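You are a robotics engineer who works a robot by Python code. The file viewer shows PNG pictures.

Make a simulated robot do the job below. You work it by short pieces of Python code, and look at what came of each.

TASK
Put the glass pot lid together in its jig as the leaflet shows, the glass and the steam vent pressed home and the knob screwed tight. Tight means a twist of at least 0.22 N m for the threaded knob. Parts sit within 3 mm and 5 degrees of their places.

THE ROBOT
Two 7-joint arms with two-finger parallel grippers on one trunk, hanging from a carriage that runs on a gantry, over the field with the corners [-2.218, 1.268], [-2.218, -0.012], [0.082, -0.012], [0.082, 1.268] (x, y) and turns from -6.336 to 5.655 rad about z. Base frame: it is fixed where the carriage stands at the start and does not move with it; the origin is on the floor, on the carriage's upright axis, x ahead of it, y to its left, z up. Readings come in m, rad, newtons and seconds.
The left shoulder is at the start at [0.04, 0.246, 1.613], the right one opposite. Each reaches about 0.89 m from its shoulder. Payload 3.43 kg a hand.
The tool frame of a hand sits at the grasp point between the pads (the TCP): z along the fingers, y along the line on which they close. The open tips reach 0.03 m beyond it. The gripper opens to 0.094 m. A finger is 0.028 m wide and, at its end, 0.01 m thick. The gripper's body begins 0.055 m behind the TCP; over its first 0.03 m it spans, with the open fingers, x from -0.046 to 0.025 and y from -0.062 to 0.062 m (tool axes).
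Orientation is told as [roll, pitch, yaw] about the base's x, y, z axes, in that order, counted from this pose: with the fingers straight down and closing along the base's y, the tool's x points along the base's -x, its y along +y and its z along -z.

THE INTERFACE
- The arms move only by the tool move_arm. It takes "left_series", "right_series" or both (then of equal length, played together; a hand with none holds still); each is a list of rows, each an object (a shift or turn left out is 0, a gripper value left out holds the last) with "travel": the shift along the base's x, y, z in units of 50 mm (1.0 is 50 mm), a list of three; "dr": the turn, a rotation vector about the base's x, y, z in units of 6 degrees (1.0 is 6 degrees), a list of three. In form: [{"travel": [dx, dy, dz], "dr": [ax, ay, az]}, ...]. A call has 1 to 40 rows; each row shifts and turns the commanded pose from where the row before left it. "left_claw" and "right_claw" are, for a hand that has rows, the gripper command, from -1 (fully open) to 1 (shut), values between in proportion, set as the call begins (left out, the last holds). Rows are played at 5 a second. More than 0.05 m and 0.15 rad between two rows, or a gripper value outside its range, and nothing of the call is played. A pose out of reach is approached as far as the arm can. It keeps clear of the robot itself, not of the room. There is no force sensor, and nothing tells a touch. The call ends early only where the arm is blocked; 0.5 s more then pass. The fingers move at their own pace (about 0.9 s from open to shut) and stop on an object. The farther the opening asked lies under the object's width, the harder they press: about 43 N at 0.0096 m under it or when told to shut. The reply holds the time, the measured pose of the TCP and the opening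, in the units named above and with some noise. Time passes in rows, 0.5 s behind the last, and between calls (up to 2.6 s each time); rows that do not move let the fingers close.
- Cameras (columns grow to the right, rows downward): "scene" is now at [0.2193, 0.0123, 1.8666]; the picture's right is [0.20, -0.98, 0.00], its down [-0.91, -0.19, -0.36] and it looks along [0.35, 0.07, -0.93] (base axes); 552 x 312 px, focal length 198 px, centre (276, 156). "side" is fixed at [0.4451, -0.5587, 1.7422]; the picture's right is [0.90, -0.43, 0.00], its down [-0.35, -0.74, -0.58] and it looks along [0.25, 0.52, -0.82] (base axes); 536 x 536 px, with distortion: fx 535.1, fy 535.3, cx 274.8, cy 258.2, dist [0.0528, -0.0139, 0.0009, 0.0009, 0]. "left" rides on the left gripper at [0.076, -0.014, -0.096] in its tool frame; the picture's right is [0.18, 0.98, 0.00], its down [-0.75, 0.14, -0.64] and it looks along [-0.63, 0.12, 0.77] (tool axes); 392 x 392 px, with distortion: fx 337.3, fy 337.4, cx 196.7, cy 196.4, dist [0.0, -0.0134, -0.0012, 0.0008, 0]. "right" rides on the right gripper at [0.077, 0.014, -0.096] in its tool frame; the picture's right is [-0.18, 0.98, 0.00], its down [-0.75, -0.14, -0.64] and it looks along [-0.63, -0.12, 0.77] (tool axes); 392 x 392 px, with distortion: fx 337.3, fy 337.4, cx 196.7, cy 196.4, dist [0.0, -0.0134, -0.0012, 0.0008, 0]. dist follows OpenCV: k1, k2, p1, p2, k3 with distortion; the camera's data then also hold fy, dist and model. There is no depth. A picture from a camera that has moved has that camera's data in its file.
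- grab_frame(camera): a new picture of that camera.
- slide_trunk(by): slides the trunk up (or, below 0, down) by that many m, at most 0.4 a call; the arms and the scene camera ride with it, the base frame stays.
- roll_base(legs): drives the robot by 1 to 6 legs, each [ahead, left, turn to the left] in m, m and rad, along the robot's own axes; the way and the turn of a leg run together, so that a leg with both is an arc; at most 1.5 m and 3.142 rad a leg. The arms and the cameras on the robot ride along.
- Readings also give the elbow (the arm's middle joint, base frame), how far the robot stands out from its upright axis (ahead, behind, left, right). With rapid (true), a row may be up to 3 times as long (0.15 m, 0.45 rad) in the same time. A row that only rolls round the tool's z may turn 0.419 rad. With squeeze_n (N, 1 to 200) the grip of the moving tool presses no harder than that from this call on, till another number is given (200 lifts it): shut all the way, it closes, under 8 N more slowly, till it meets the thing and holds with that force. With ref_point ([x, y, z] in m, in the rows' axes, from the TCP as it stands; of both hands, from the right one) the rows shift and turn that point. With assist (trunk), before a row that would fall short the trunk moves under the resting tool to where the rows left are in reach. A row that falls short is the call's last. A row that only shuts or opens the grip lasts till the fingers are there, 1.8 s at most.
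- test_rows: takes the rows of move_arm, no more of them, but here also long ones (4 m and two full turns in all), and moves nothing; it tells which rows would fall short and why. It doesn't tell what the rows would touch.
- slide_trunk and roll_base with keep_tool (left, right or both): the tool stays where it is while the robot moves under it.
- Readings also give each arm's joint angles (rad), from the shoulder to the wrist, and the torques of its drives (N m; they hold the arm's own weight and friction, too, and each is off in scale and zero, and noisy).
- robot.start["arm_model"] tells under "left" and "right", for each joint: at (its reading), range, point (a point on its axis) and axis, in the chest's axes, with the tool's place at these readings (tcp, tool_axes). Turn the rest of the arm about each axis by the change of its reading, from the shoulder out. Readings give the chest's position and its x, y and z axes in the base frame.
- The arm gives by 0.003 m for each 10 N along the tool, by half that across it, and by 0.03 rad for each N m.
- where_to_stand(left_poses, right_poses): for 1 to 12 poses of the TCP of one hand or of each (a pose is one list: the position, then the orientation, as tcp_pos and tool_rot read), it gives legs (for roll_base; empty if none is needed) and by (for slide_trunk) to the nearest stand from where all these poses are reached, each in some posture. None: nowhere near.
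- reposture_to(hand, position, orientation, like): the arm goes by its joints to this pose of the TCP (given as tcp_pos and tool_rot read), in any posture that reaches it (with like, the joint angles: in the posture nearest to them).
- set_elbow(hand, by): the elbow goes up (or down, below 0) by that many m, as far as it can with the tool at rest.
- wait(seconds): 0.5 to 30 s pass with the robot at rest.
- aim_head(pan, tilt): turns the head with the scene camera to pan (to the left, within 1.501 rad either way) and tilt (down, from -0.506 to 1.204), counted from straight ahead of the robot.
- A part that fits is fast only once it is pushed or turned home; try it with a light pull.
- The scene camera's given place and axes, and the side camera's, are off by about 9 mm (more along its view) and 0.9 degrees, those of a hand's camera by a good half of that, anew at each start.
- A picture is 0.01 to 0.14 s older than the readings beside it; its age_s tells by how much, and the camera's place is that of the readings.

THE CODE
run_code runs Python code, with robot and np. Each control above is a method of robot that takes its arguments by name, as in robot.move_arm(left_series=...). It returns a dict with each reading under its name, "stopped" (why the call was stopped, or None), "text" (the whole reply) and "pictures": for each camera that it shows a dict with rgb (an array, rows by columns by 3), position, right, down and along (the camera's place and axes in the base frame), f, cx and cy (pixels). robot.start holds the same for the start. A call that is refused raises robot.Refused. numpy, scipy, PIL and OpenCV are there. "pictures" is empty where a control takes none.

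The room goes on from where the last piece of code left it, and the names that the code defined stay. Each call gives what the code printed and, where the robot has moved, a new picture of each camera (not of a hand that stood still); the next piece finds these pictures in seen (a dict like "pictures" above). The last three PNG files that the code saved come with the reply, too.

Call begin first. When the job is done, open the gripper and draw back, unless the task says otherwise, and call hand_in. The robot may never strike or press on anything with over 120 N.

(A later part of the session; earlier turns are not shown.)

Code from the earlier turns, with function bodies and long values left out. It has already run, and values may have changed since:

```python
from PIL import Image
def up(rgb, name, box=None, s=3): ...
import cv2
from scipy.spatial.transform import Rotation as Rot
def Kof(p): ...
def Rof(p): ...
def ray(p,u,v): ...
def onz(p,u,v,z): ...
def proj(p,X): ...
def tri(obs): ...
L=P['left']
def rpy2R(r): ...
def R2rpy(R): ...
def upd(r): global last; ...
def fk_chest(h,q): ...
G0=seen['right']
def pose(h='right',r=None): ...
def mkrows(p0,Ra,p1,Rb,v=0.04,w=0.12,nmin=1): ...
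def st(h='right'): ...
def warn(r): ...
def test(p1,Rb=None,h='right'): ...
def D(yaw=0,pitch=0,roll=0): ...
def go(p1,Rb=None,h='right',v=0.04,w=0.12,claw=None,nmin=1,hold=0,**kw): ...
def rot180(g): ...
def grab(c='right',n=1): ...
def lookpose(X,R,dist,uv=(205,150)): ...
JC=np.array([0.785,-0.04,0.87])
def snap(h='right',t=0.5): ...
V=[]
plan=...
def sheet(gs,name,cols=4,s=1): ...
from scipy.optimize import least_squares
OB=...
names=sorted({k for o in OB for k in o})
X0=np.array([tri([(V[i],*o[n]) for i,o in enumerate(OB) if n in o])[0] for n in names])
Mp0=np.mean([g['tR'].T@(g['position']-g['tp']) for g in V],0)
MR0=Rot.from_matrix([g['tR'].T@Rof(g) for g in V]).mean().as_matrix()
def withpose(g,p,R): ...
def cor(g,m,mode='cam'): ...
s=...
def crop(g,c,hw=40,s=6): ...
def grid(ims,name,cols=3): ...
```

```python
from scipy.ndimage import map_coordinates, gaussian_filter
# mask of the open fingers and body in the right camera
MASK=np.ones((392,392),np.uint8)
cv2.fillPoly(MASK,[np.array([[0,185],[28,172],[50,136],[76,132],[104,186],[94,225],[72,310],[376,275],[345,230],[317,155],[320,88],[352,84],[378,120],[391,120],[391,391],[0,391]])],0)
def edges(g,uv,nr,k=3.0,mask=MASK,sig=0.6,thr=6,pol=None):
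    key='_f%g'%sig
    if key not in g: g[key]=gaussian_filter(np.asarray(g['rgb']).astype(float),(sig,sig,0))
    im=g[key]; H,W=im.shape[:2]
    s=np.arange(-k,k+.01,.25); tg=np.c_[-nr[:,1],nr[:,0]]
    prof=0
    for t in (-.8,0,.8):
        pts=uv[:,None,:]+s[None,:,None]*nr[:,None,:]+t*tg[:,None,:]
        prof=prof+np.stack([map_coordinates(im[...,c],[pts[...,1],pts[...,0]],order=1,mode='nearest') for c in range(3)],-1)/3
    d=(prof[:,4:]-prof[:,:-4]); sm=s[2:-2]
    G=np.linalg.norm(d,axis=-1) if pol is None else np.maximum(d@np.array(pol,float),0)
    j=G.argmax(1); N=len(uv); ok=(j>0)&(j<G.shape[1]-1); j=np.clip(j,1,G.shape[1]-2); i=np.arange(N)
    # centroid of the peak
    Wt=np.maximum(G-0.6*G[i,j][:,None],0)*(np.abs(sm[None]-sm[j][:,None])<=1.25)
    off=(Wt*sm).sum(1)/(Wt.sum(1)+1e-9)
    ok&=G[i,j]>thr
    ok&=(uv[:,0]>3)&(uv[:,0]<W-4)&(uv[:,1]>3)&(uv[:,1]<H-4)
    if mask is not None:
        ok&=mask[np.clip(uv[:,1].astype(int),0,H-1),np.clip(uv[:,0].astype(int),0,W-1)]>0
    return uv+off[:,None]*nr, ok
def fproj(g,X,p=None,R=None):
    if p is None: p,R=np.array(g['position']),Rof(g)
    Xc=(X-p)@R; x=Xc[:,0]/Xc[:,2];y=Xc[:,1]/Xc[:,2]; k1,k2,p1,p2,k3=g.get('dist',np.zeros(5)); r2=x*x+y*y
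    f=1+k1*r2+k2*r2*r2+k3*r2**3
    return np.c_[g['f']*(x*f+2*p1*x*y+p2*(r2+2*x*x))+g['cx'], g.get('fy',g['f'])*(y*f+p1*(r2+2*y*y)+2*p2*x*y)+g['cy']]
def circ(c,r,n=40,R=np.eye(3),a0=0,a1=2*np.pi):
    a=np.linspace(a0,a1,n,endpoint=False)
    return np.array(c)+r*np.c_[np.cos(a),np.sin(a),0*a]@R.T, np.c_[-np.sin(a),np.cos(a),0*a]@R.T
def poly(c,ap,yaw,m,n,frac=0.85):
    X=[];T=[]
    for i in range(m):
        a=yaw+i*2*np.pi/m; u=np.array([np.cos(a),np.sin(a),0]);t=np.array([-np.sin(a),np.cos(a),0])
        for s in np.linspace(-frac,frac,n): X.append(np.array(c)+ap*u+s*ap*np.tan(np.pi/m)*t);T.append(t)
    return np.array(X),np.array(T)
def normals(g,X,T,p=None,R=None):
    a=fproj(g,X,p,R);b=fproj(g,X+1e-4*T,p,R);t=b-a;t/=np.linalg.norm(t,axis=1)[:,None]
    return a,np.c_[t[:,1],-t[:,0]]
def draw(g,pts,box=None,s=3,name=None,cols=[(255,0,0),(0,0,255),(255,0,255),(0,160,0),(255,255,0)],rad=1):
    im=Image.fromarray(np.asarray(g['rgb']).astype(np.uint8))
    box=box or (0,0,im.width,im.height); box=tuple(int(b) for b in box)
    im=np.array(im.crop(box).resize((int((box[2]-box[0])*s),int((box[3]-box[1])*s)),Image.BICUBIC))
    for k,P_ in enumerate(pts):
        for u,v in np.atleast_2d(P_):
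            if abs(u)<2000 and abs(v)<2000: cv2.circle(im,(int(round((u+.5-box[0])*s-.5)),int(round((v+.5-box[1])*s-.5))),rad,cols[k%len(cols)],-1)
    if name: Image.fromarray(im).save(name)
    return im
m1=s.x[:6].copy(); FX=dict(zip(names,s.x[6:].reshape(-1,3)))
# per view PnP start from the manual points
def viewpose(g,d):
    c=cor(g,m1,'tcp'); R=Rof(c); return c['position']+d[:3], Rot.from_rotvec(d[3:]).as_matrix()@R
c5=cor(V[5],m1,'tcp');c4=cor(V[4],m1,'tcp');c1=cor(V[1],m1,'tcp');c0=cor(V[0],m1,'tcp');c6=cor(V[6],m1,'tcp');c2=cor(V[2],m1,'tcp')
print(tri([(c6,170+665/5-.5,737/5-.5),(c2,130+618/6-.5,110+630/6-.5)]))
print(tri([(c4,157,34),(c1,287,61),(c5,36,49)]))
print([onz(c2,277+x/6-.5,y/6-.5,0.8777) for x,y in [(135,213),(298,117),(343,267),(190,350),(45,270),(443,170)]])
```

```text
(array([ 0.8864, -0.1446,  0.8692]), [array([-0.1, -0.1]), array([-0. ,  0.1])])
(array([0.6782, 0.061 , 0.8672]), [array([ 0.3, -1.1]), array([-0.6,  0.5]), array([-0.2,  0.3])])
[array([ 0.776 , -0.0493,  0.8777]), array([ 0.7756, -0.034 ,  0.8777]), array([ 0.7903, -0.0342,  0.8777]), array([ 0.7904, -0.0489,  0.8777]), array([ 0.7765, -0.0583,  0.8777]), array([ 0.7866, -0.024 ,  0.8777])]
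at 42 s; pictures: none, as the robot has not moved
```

```python
# jig params: cx,cy,z,yaw,half,bossH,bossR,pinR,pinH,pinTopR,sock
jp=np.array([0.7818,-0.0418,0.8675,0.008,0.104,0.010,0.018,0.0885,0.012,0.0035,0.0075])
def jigmodel(j):
    c=j[:3];parts=[poly(c,j[4],j[3],4,24,0.95),circ(c+[0,0,j[5]],j[6],32)]
    for i in range(4):
        a=j[3]+np.pi/4+i*np.pi/2
        parts.append(circ(c+[j[7]*np.cos(a),j[7]*np.sin(a),j[8]],j[9],12))
    parts.append(poly(c+[0,0,j[5]],j[10],j[3],4,5,0.75))
    return np.vstack([p[0] for p in parts]),np.vstack([p[1] for p in parts])
def pnp_manual(g,o):
    X=np.array([FX[k] for k in o]);uv=np.array(list(o.values()))-.5
    f=lambda d: np.r_[(fproj(g,X,*viewpose(g,d))-uv).ravel()/0.7,d[:3]/0.002,d[3:]/0.004]
    return least_squares(f,np.zeros(6),x_scale=0.001).x
DV=np.array([pnp_manual(g,o) for g,o in zip(V,OB)])
for it,k in enumerate([3.5,2.5,2,2]):
    X,T=jigmodel(jp); ME=[]
    for g,d in zip(V,DV):
        a,n=normals(g,X,T,*viewpose(g,d)); e,ok=edges(g,a,n,k,thr=14)
        ME.append((e,n,ok))
    base=[(cor(g,m1,'tcp')['position'],Rof(cor(g,m1,'tcp'))) for g in V]
    def res(x):
        X,_=jigmodel(x[:11]); D_=x[11:].reshape(-1,6); out=[]
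        for g,d,(e,n,ok),(p,R) in zip(V,D_,ME,base):
            out.append(((fproj(g,X[ok],p+d[:3],Rot.from_rotvec(d[3:]).as_matrix()@R)-e[ok])*n[ok]).sum(1)/0.3)
            out.append(np.r_[d[:3]/0.004,d[3:]/0.008])
        return np.concatenate(out)
    s2=least_squares(res,np.r_[jp,DV.ravel()],x_scale=0.001,loss='cauchy',max_nfev=30)
    jp=s2.x[:11];DV=s2.x[11:].reshape(-1,6)
    print(it,np.median(np.abs(s2.fun))*0.3,jp)
print(DV)
X,T=jigmodel(jp)
grid([draw(V[i],[fproj(V[i],X,*viewpose(V[i],DV[i])),ME[i][0][ME[i][2]]],(0,0,392,300),2) for i in (0,4,5,9)],'a.png',2)
```

```text
0 0.12972522456321342 [ 0.7824 -0.0419  0.8668  0.0083  0.1046  0.0123  0.0176  0.0884  0.0116
  0.0051  0.0074]
1 0.1295194165921968 [ 0.7823 -0.0417  0.8669  0.0088  0.1045  0.0123  0.0177  0.0888  0.0116
  0.0056  0.0074]
2 0.12865994827155353 [ 0.7824 -0.0417  0.867   0.0089  0.1045  0.0123  0.0176  0.0888  0.0117
  0.0058  0.0074]
3 0.12471542793496311 [ 0.7824 -0.0417  0.867   0.0089  0.1045  0.0123  0.0176  0.0889  0.0119
  0.006   0.0074]
[[-0.0005 -0.0009  0.0003  0.0032 -0.0008  0.0009]
 [ 0.0008 -0.0005  0.0008  0.0009  0.0029 -0.0004]
 [-0.0002  0.0004 -0.001  -0.0004 -0.0029 -0.0008]
 [-0.0004  0.0008 -0.0001  0.002  -0.0033  0.0002]
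 [-0.0005 -0.0005  0.0003  0.0044 -0.0024 -0.0021]
 [-0.0004  0.0004  0.0001 -0.0013 -0.0021  0.0003]
 [ 0.0004  0.001   0.0009  0.0017 -0.0024 -0.0018]
 [-0.0003  0.0002 -0.0001 -0.0004 -0.0024  0.0001]
 [-0.0007  0.0009 -0.0007 -0.0019 -0.0041 -0.0008]
 [ 0.0004  0.0004  0.0013  0.0026 -0.0036  0.0015]
 [ 0.0008 -0.0008 -0.0008  0.0024 -0.0033 -0.0006]
 [ 0.0007 -0.0015 -0.0011  0.0063 -0.0008  0.0005]]
at 42 s; pictures: a.png
```

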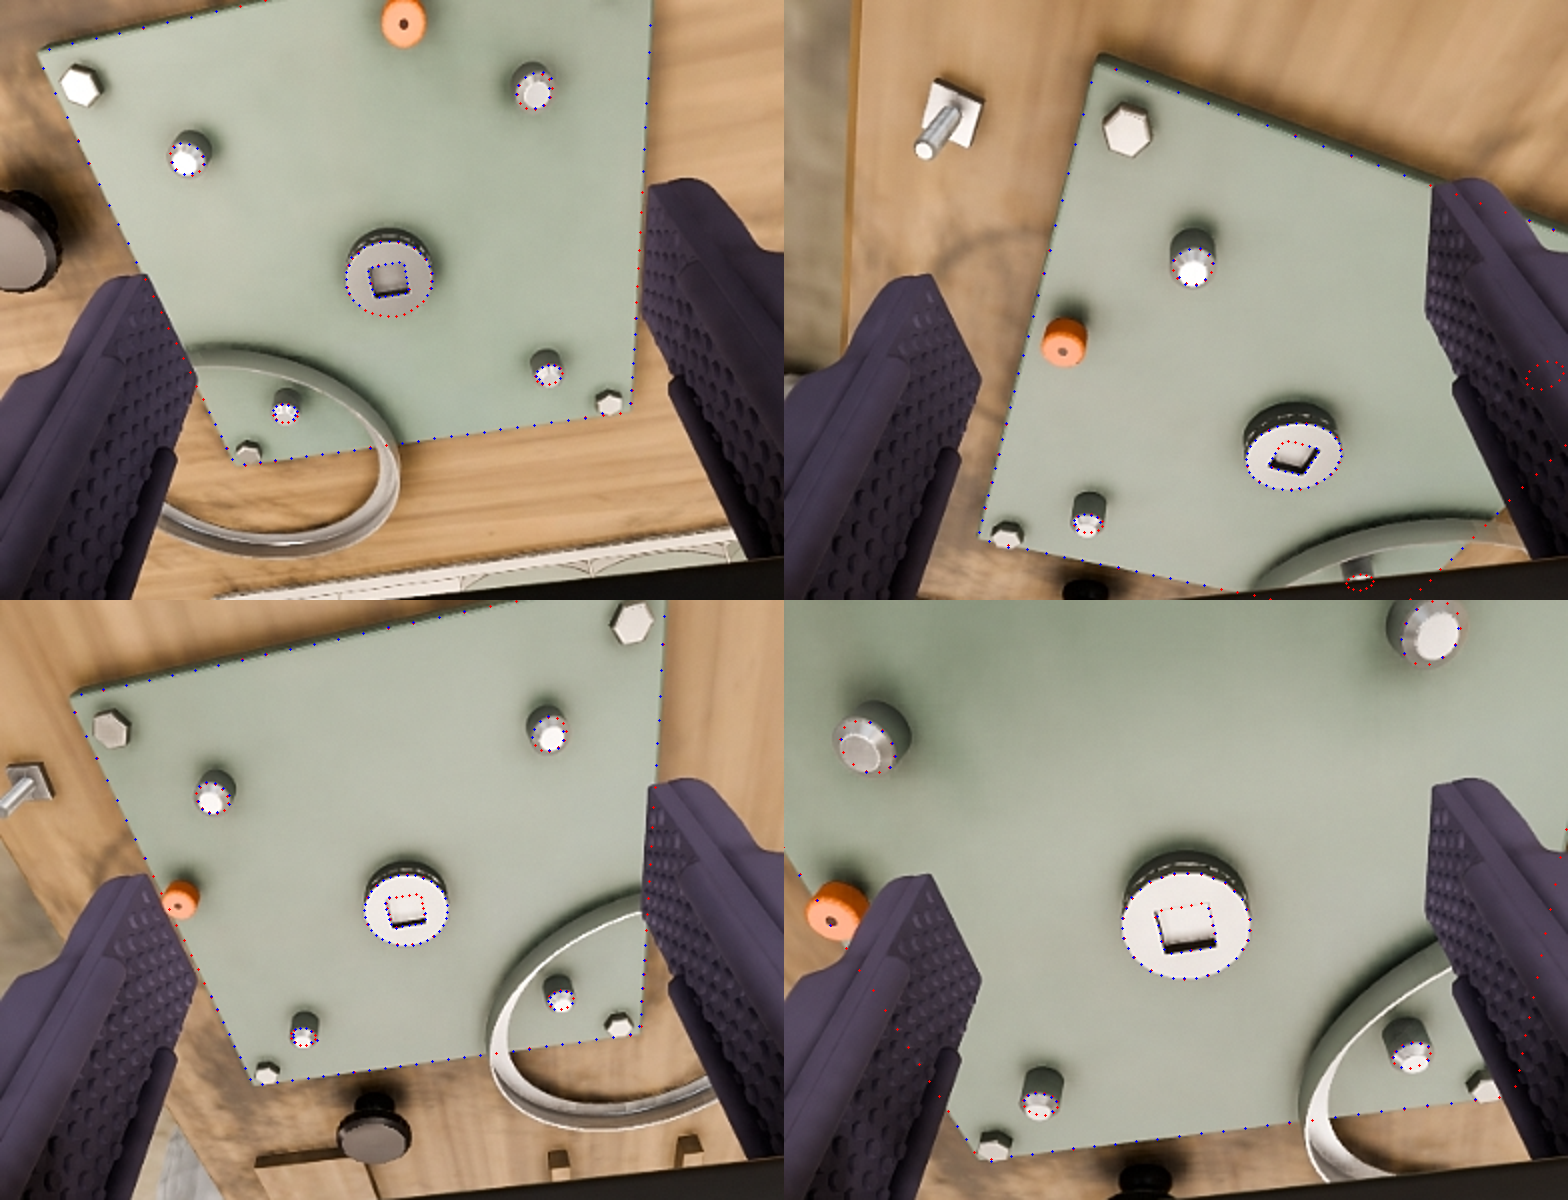

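```python
JC=np.array([0.7824,-0.0417,0.875])
go([0.76,-0.05,1.0],D(-10))
plan=[(JC,D(-10,-30),.24,(210,110)),(JC,D(-20,0,25),.25,(205,140)),(JC,D(-20,0,-25),.25,(205,140)),(JC,D(-90,-25),.24,(205,110)),(JC,D(-70,15),.26,(205,190))]
for X_,R,d,uv in plan:
    p=lookpose(X_,R,d,uv); print(p,end=' '); test(p,R)
```

```text
[ 0.7001 -0.0314  0.9654] every row is in reach
[ 0.7204 -0.0695  0.9841] every row is in reach
[0.7548 0.0249 0.9814] every row is in reach
[0.7817 0.0325 0.9726] every row is in reach
[0.7728 0.0126 0.9992] every row is in reach
at 43 s; pictures: scene, right, side
```

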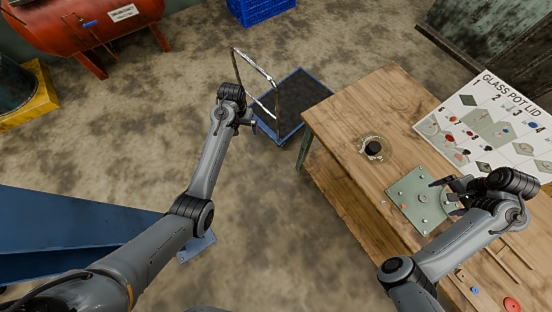

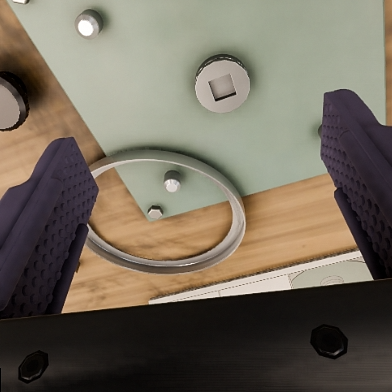

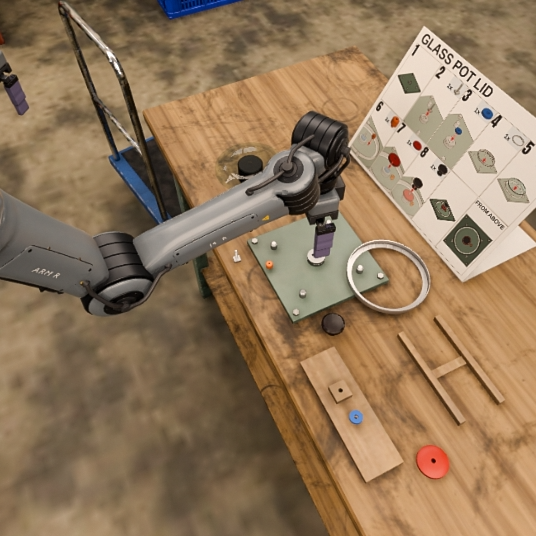

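```python
for X_,R,d,uv in plan:
    p=lookpose(X_,R,d,uv); r=go(p,R)
    if r['stopped']: break
    V.append(snap())
def refine(g,p,R,model,ks=(5,3,2,2),sp=0.003,sr=0.008,thr=14,mask=MASK):
    X,T=model; d=np.zeros(6)
    for k in ks:
        pr=lambda d:(p+d[:3],Rot.from_rotvec(d[3:]).as_matrix()@R)
        a,n=normals(g,X,T,*pr(d)); e,ok=edges(g,a,n,k,thr=thr,mask=mask)
        f=lambda d: np.r_[((fproj(g,X[ok],*pr(d))-e[ok])*n[ok]).sum(1)/0.3,d[:3]/sp,d[3:]/sr]
        s=least_squares(f,d,x_scale=0.001,loss='cauchy');d=s.x
    return pr(d),d,(e,n,ok),np.median(np.abs(s.fun))*.3
jp[9]=0.006
ME=[]
for g in V:
    c=cor(g,m1,'tcp'); pr,d,me,md=refine(g,c['position'],Rof(c),jigmodel(jp)); ME.append(me); print(d,round(md,2),me[2].sum())
def basepose(g,mode):
    pc,Rc=np.array(g['position']),Rof(g); pt,Rt=g['tp']+g['tR']@Mp0,g['tR']@MR0
    if mode=='cam': return pc,Rc
    if mode=='tcp': return pt,Rt
    return (pc+pt)/2,Rot.from_matrix([Rc,Rt]).mean().as_matrix()
SOL={}
for mode in ['cam','tcp','avg']:
    base=[basepose(g,mode) for g in V]
    def res(x,full=True):
        X,_=jigmodel(x[:11]); m=x[11:17]; D_=x[17:].reshape(-1,6); out=[]
        Rm=Rot.from_rotvec(m[3:]).as_matrix()
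        for g,d,(e,n,ok),(p,R) in zip(V,D_,ME,base):
            r_=((fproj(g,X[ok],p+R@m[:3]+d[:3],Rot.from_rotvec(d[3:]).as_matrix()@R@Rm)-e[ok])*n[ok]).sum(1)/0.4
            out.append(np.sign(r_)*np.sqrt(np.log1p(r_**2)))
            out.append(np.r_[d[:3]/0.0005,d[3:]/0.0015])
        return np.concatenate(out)
    s3=least_squares(res,np.r_[jp,m1,np.zeros(6*len(V))],x_scale=0.001,max_nfev=40)
    SOL[mode]=s3.x
    print(mode,s3.cost,s3.x[:11],s3.x[11:17],s3.x[17:].reshape(-1,6).std(0))
sheet(V[12:],'a.png',3)
```

```text
[-0.0005 -0.0009  0.0003  0.0031 -0.0008  0.0009] 0.11 144
[ 0.0007 -0.0005  0.0007  0.0008  0.0028 -0.0005] 0.11 143
[-0.0002  0.0003 -0.0009 -0.     -0.0028 -0.0011] 0.11 90
[-0.0005  0.0008 -0.0002  0.0019 -0.0035  0.0003] 0.13 137
[-0.0006 -0.0005  0.0003  0.0043 -0.0027 -0.0021] 0.13 120
[-0.0005  0.0004  0.0001 -0.0012 -0.0024  0.0005] 0.14 156
[ 0.0004  0.0011  0.0009  0.0014 -0.0024 -0.0017] 0.14 87
[-0.0003  0.0001 -0.0001 -0.0004 -0.0023 -0.    ] 0.09 137
[-0.0007  0.0009 -0.0008 -0.002  -0.0039 -0.001 ] 0.18 101
[ 0.0007  0.0003  0.0004 -0.0001 -0.0027  0.0003] 0.13 101
[ 0.0008 -0.0008 -0.0008  0.0025 -0.0032 -0.0006] 0.15 102
[ 0.0007 -0.0014 -0.001   0.0062 -0.0006  0.0004] 0.08 59
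[ 0.0026 -0.0018  0.0005  0.0062 -0.0027 -0.0014] 0.17 124
[0.0014 0.0011 0.0011 0.0037 0.0025 0.0014] 0.13 113
[-0.0018 -0.0036  0.0012  0.0026 -0.0037 -0.0006] 0.11 127
[-0.0008 -0.0033  0.0006  0.0021 -0.0057 -0.0025] 0.13 113
[-0.0021  0.0007 -0.0002  0.0005  0.0001 -0.0006] 0.16 135
cam 397.9225871631442 [ 0.7813 -0.0426  0.8616  0.0006  0.1041  0.0122  0.0176  0.0886  0.012
  0.006   0.0074] [-0.0014 -0.001   0.0115 -0.0027 -0.0008  0.0021] [0.0004 0.0006 0.0006 0.0008 0.0011 0.0008]
tcp 381.13872112005185 [ 0.7821 -0.0417  0.8607  0.0024  0.1046  0.0123  0.0177  0.089   0.0121
  0.0061  0.0074] [-0.0012 -0.0017  0.0109 -0.003   0.0005  0.0008] [0.0004 0.0004 0.0004 0.0006 0.0006 0.0009]
avg 377.9874654405384 [ 0.7817 -0.0421  0.8612  0.0015  0.1043  0.0122  0.0176  0.0888  0.012
  0.006   0.0074] [-0.0013 -0.0013  0.0112 -0.0029 -0.0001  0.0014] [0.0003 0.0005 0.0005 0.0006 0.0007 0.0007]
at 56 s; pictures: scene, right, side, a.png
```

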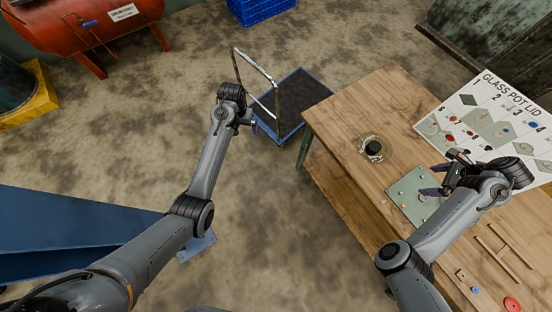

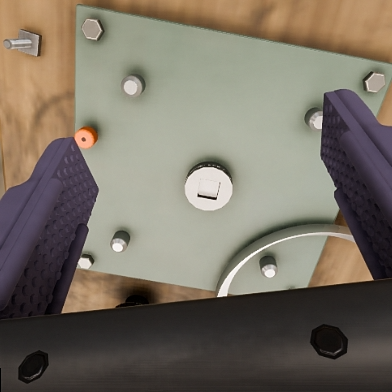

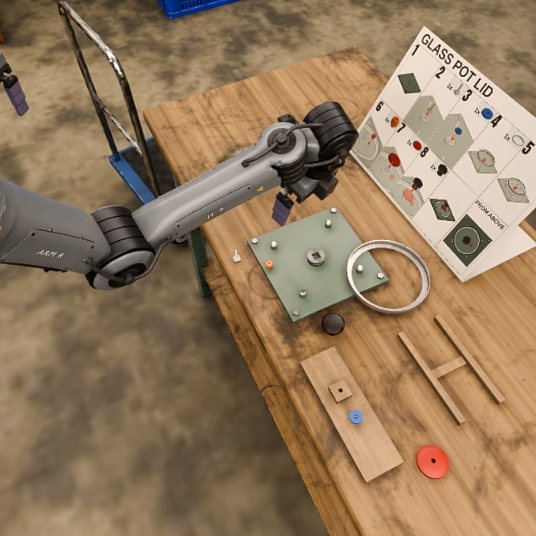

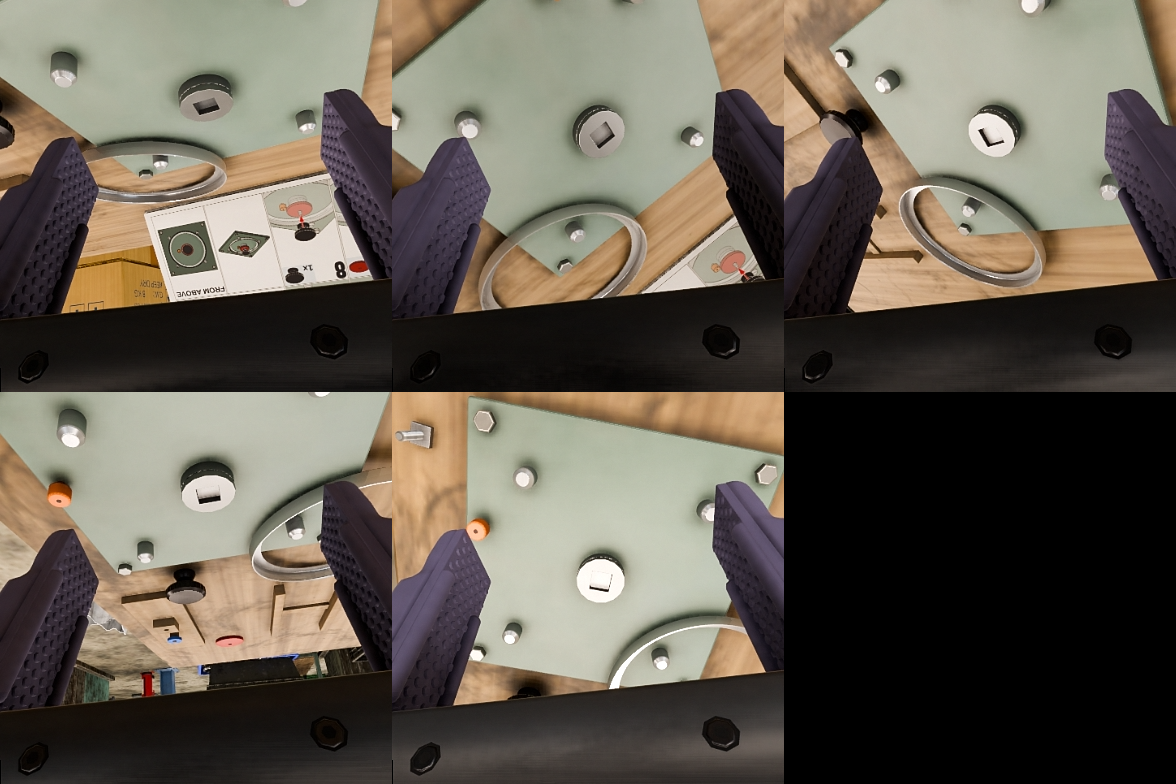

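```python
sol=SOL['avg']; jp=sol[:11].copy(); MM=sol[11:17].copy()
Mp=Mp0+MR0@MM[:3]; MR=MR0@Rot.from_rotvec(MM[3:]).as_matrix()
print(Mp,MR)
def cal(g):
    p,R=basepose(g,'avg'); return withpose(g,p+R@MM[:3],R@Rot.from_rotvec(MM[3:]).as_matrix())
def toolcam(g): return withpose(g,Mp,MR)
VC=[]
for g,d in zip(V,sol[17:].reshape(-1,6)):
    c=cal(g); VC.append(withpose(g,c['position']+d[:3],Rot.from_rotvec(d[3:]).as_matrix()@Rof(c)))
tc=toolcam(V[0])
pts=np.array([[x,y,z] for y in(-.047,.047) for z in (0.03,0.02,0.01,0,-0.01,-0.02) for x in (-.014,.014)])
draw(V[9],[fproj(tc,pts)],(0,60,392,330),4,'a.png',rad=3)
for uv in [(323,93),(321,152),(74,138),(99,189)]:
    o,r=ray(tc,*uv); y=0.047*np.sign(uv[0]-200); print(uv,o+r*(y-o[1])/r[1])
```

```text
[ 0.071   0.0117 -0.0872] [[-0.1846 -0.752  -0.6328]
 [ 0.9828 -0.1416 -0.1185]
 [-0.0005 -0.6438  0.7652]]
(323, 93) [0.0141 0.047  0.0288]
(321, 152) [-0.0101  0.047   0.0272]
(74, 138) [ 0.0143 -0.047   0.0268]
(99, 189) [-0.0116 -0.047   0.0272]
at 56 s; pictures: a.png
```

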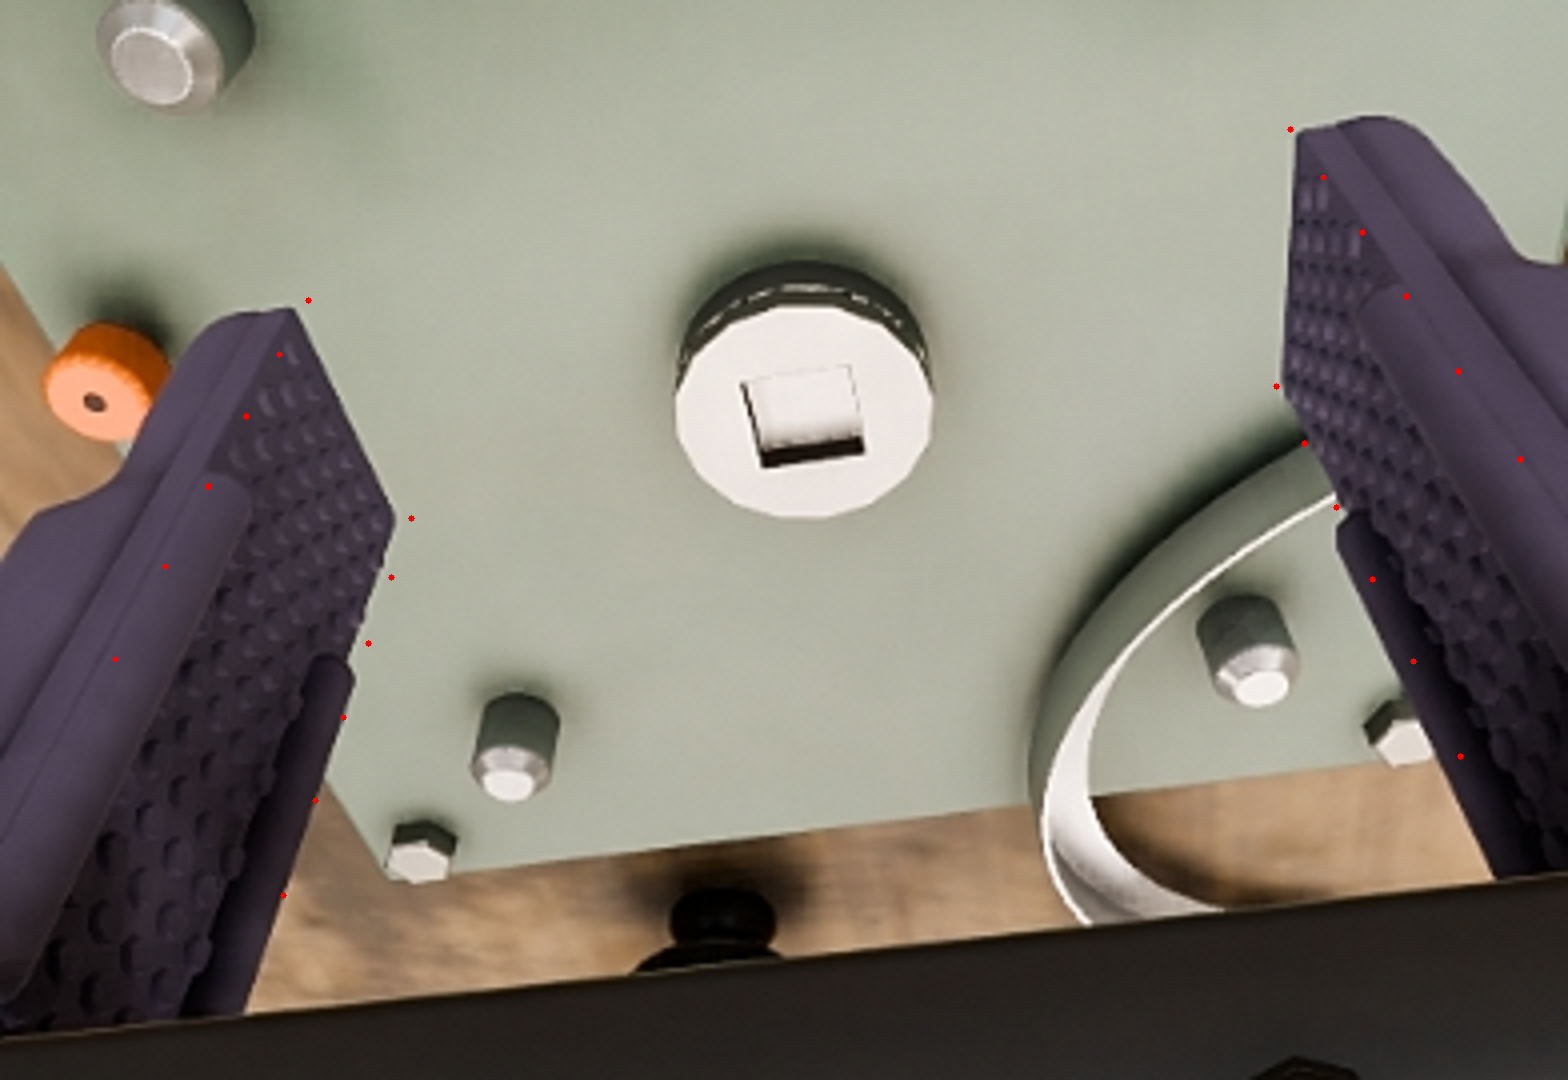

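```python
def cp(c,x,y,hw=40,s=6): return (int(c[0])-hw+x/s-.5,int(c[1])-hw+y/s-.5)
print('screw top',tri([(VC[4],*cp((82,60),170,332)),(VC[1],*cp((221,30),268,210))]))
print('head corner',tri([(VC[4],*cp((82,60),300,323)),(VC[1],*cp((221,30),190,235))]))
print('vent top',tri([(VC[4],*cp((139,174),241,251)),(VC[10],*cp((108,35),243,234))]))
def fitmodel(gs,model,x0,ks=(5,3,2,2),thr=10,mask=MASK,prior=None,pol=None,sel=None):
    x=np.array(x0,float);x0=x.copy()
    for k in ks:
        X,T=model(x); M=[]
        for i,g in enumerate(gs):
            a,n=normals(g,X,T); e,ok=edges(g,a,n,k,thr=thr,mask=mask,pol=pol)
            if sel is not None: ok&=sel(g,X,T,x)
            M.append((e,n,ok,np.array(g['position']),Rof(g)))
        def f(x):
            X,_=model(x)
            o=[((fproj(g,X[ok],p,R)-e[ok])*n[ok]).sum(1)/0.3 for g,(e,n,ok,p,R) in zip(gs,M)]
            if prior is not None: o.append((x-x0)/np.array(prior))
            return np.concatenate(o)
        s=least_squares(f,x,x_scale=0.001,loss='cauchy');x=s.x
    return x,np.median(np.abs(s.fun))*.3,M
def tiltR(a,b): return Rot.from_rotvec([a,b,0]).as_matrix()
# rim: top outer edge
pt=[onz(VC[2],130+x/6-.5,110+y/6-.5,0.868) for x,y in [(90,600),(680,972),(730,178),(1270,640)]]
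print(np.array(pt))
grid([crop(V[16],(30,42)),crop(V[5],(30,95)),crop(V[15],(185,200)),crop(V[14],(60,122)),crop(V[6],(135,245)),crop(V[15],(60,100))],'a.png')
```

```text
screw top (array([0.6423, 0.0335, 0.8811]), [array([0.1, 0.2]), array([ 0.1, -0.2])])
head corner (array([0.6481, 0.0257, 0.8548]), [array([0.3, 0.6]), array([ 0.3, -0.6])])
vent top (array([ 0.6893, -0.0198,  0.877 ]), [array([0.1, 0.2]), array([-0. , -0.4])])
[[ 0.8388 -0.2023  0.868 ]
 [ 0.9532 -0.1694  0.868 ]
 [ 0.8238 -0.1004  0.868 ]
 [ 0.9284 -0.0675  0.868 ]]
at 56 s; pictures: a.png
```

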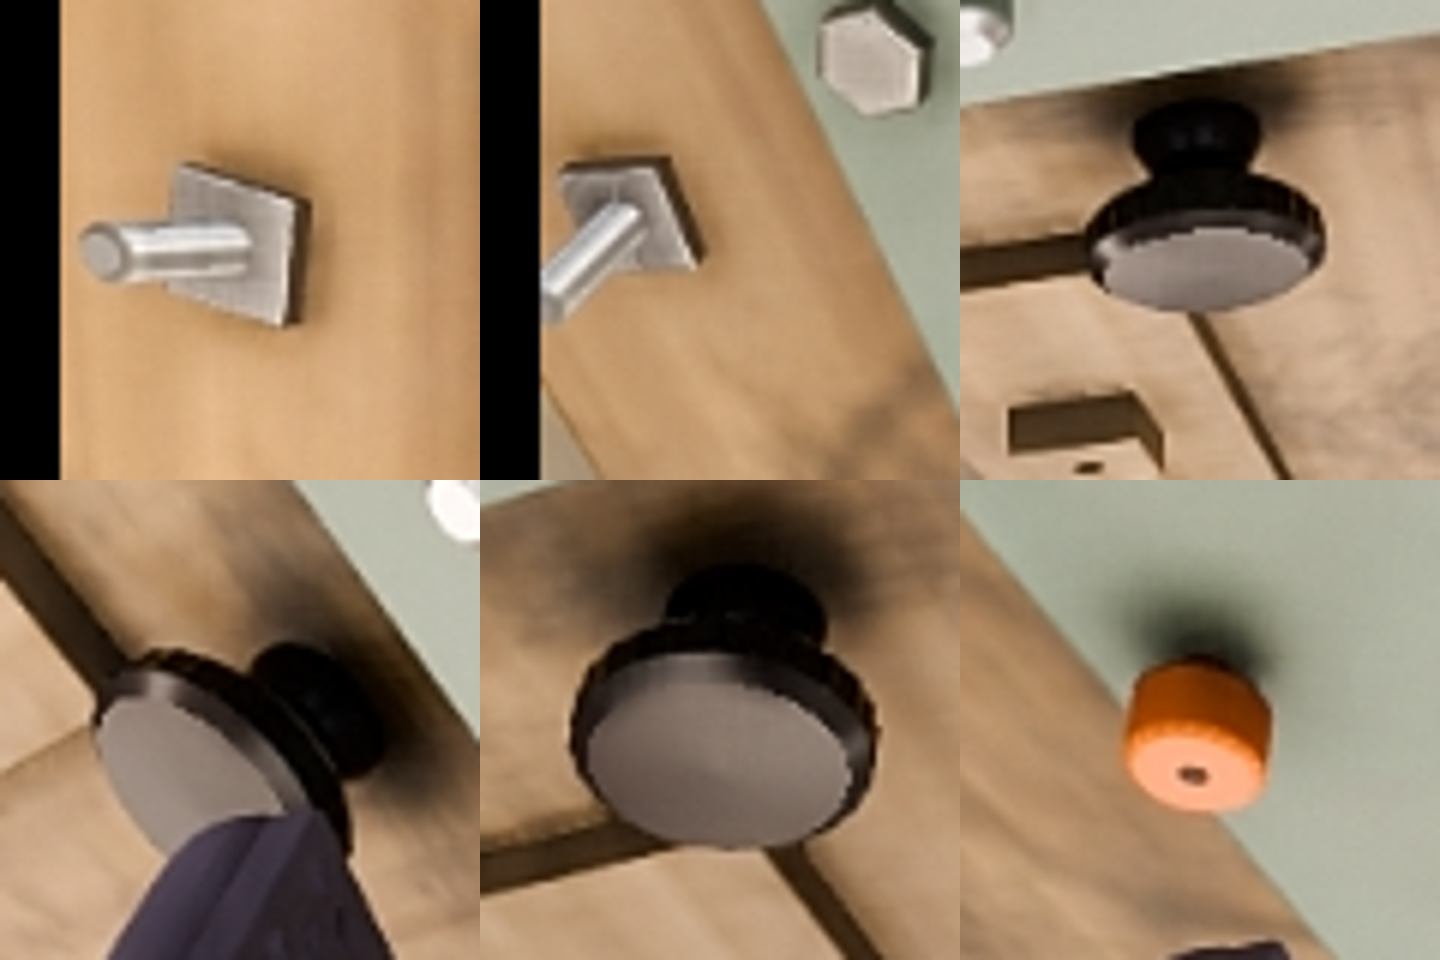

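```python
rimtop=lambda x: circ(x[:3],x[5],72,tiltR(x[3],x[4]))
RV=[VC[i] for i in (2,3,5,6,9,10,12,13,14,15,16)]
x,md,M=fitmodel(RV,rimtop,[0.886,-0.135,0.870,0.04,0.05,0.079],ks=(9,6,4,3,2,2))
print(x,md); rimx=x
grid([draw(RV[i],[fproj(RV[i],rimtop(x)[0]),M[i][0][M[i][2]]],(60,60,392,310),2.2) for i in (0,1,3,7)],'a.png',2)
head=lambda x: poly(x[:3],x[3],x[4],4,6,0.8)
hx,md,M=fitmodel([VC[4],VC[16],VC[5],VC[1]],head,[0.6423,0.0335,0.8548,0.0068,-0.1],ks=(3,2,1.5,1.5),pol=None)
print(hx,md)
grid([draw(g,[fproj(g,head(hx)[0])],(c[0]-25,c[1]-25,c[0]+25,c[1]+25),8) for g,c in zip([VC[4],VC[16],VC[5],VC[1]],[(82,60),(30,42),(25,95),(221,25)])],'b.png',4)
g0=dict(G0); c=withpose(G0,G0['position']+Rof(G0)@MM[:3],Rof(G0)@Rot.from_rotvec(MM[3:]).as_matrix()); G0c=c
print('glass hole',tri([(c,100+505/6-.5,65+566/6-.5),(L,678/4-.5,697/4-.5)]))
print('vent hole',tri([(c,100+320/6-.5,65+458/6-.5),(L,563/4-.5,681/4-.5)]))
```

```text
[ 0.8883 -0.139   0.8679  0.0685  0.0781  0.0804] 0.22367808112377427
[ 0.6421  0.0333  0.8544  0.0069 -0.1188] 0.19082851121072544
glass hole (array([0.7596, 0.23  , 0.9005]), [array([-0.2,  1.9]), array([-0.4, -1.4])])
vent hole (array([0.7572, 0.1928, 0.9041]), [array([-0.1,  2.4]), array([-0.6, -1.7])])
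at 56 s; pictures: a.png, b.png
```

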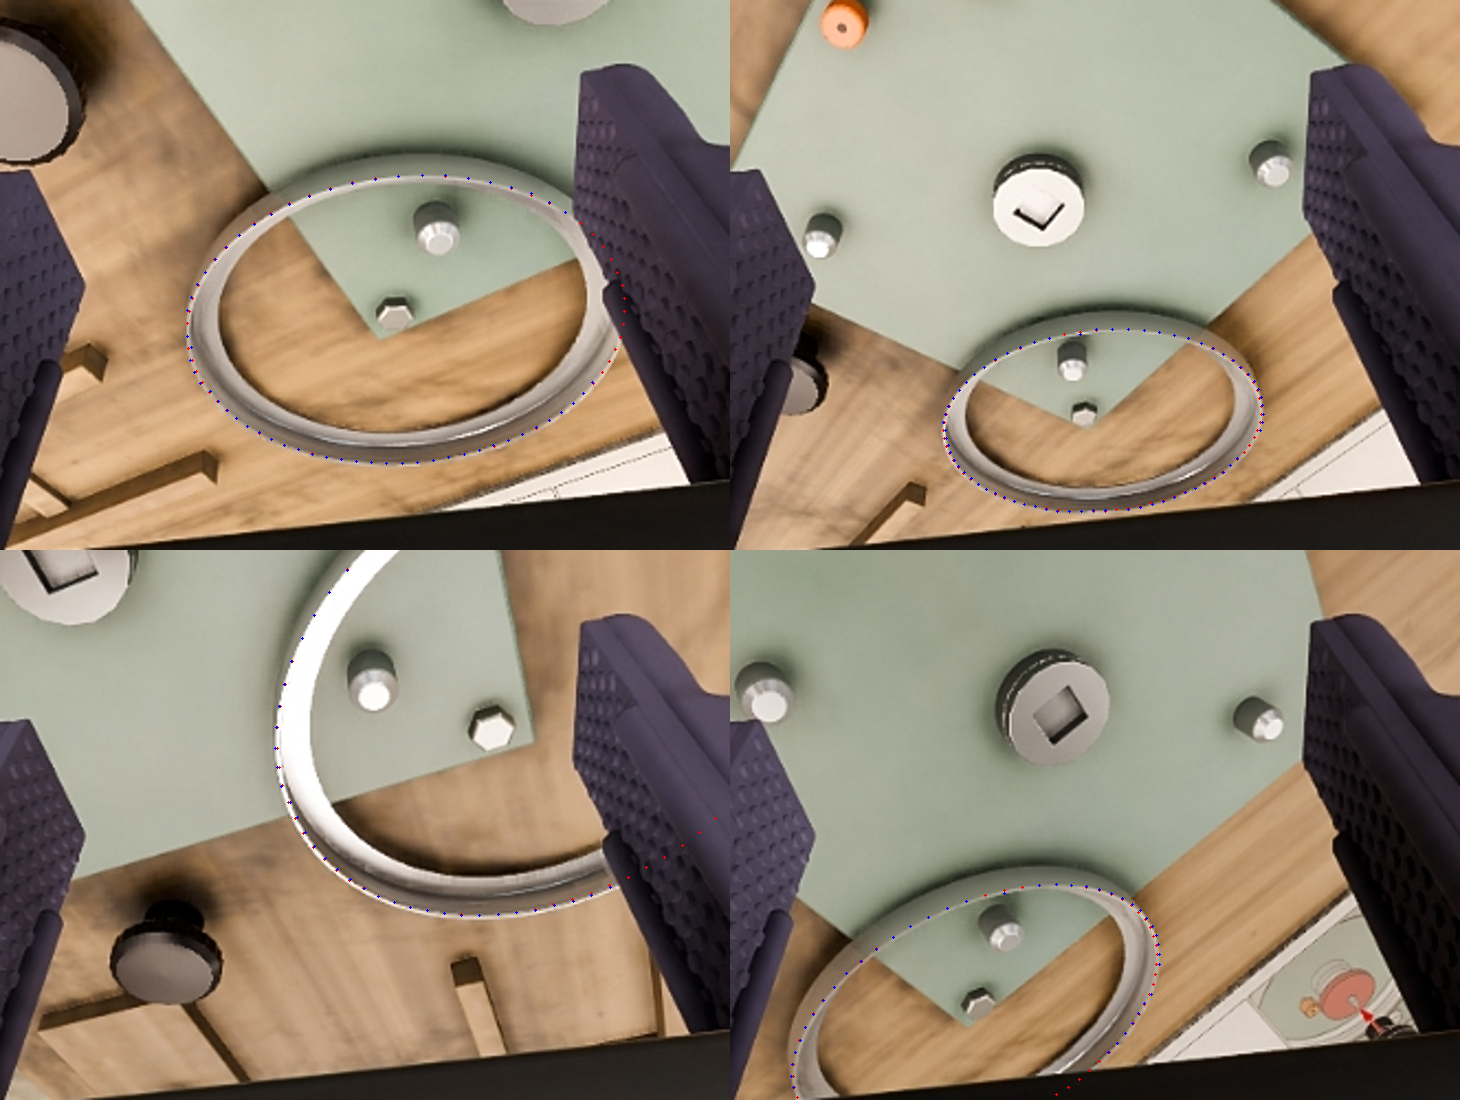

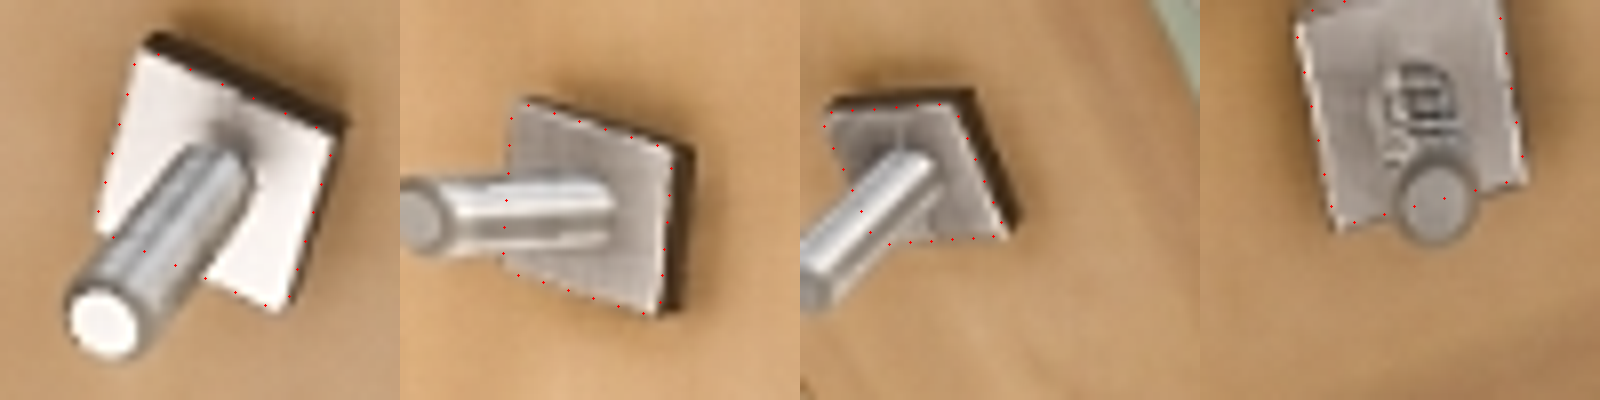

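```python
GC=np.array([0.76,0.23,0.895])
def lookpose(X,R,dist,uv=(205,150)):
    n=np.array([(uv[0]-196.7)/337.3,(uv[1]-196.4)/337.3,1]);n/=np.linalg.norm(n)
    return np.array(X)-R@(Mp+dist*MR@n)
go([0.74,0.05,1.0],D(0,0))
plan=[(GC,D(10,0),.26,(205,150)),(GC,D(60,-25),.26,(205,130)),(GC,D(75,-50),.27,(205,130)),(GC,D(-40,0),.26,(205,150))]
for X_,R,d,uv in plan:
    p=lookpose(X_,R,d,uv); print(p,p+R@Mp,end=' '); test(p,R)
```

```text
[0.6932 0.2259 1.0277] [0.6213 0.2251 1.1148] every row is in reach
[0.7015 0.139  0.9994] [0.6407 0.0573 1.0484] every row is in reach
[0.715  0.0848 0.9459] [ 0.6746 -0.0207  0.9476] every row is in reach
[0.7139 0.2785 1.0277] [0.6671 0.3331 1.1148] every row is in reach
at 58 s; pictures: scene, right, side
```

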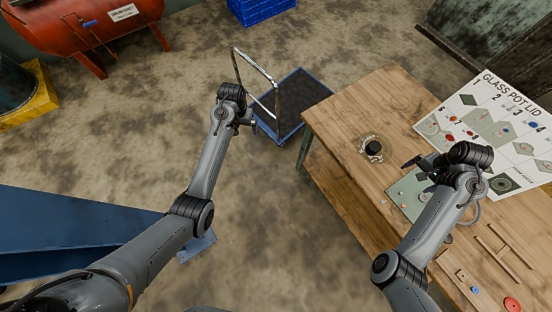

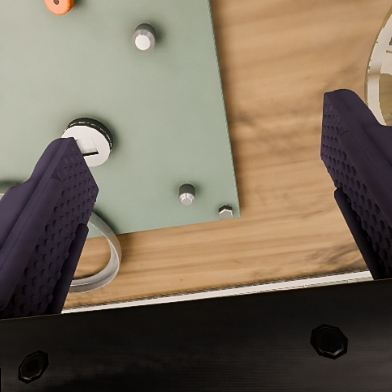

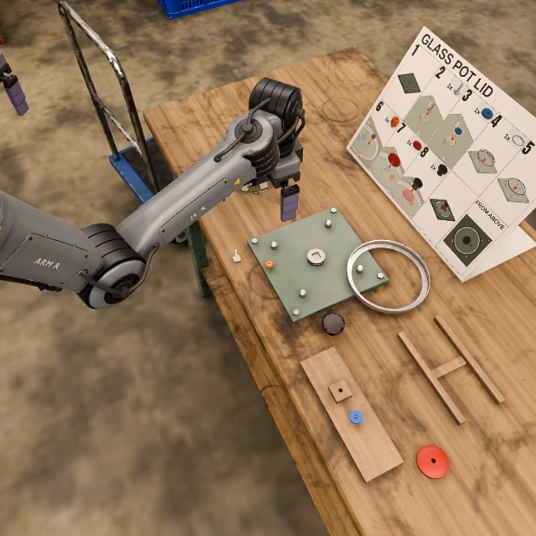

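```python
upd(robot.wait(seconds=0.5)); CMD={'right':pose('right')}
def goc(p1,Rb=None,h='right',v=0.04,w=0.12,claw=None,nmin=1,hold=0,**kw):
    p0,Ra=CMD[h]; Rb=Ra if Rb is None else Rb
    rows=mkrows(p0,Ra,p1,Rb,v,w,nmin)+[dict(travel=[0,0,0],dr=[0,0,0])]*hold
    bad=False
    for i in range(0,len(rows),40):
        a={h+'_series':rows[i:i+40]}
        if claw is not None: a[h+'_claw']=claw
        r=upd(robot.move_arm(**a,**kw)); warn(r)
        if r['stopped'] or 'out of reach' in r['text']: bad=True;break
    CMD[h]=pose(h) if bad else (np.array(p1,float),Rb)
    return not bad
VG=[]
for i,(X_,R,d,uv) in enumerate([plan[3],plan[0],plan[1],plan[2]]):
    p=lookpose(X_,R,d,uv)+[0,0,0.015*(i==3)]
    if not goc(p,R): break
    g=snap(); VG.append(cal(g)); print(g['tp']-p,Rot.from_matrix(g['tR']@R.T).as_rotvec())
grid([draw(g,[],(80,40,340,260),3) for g in VG],'a.png',2)
```

```text
[-0.0006 -0.0001 -0.0036] [0.0006 0.0008 0.0051]
[ 0.0005 -0.0013 -0.0004] [-0.0074  0.0017  0.0025]
[-0.0001  0.0004  0.0005] [-0.0047 -0.0015 -0.0009]
[ 0.0019 -0.0013  0.0005] [-0.0031 -0.0012 -0.0013]
at 68 s; pictures: scene, right, side, a.png
```

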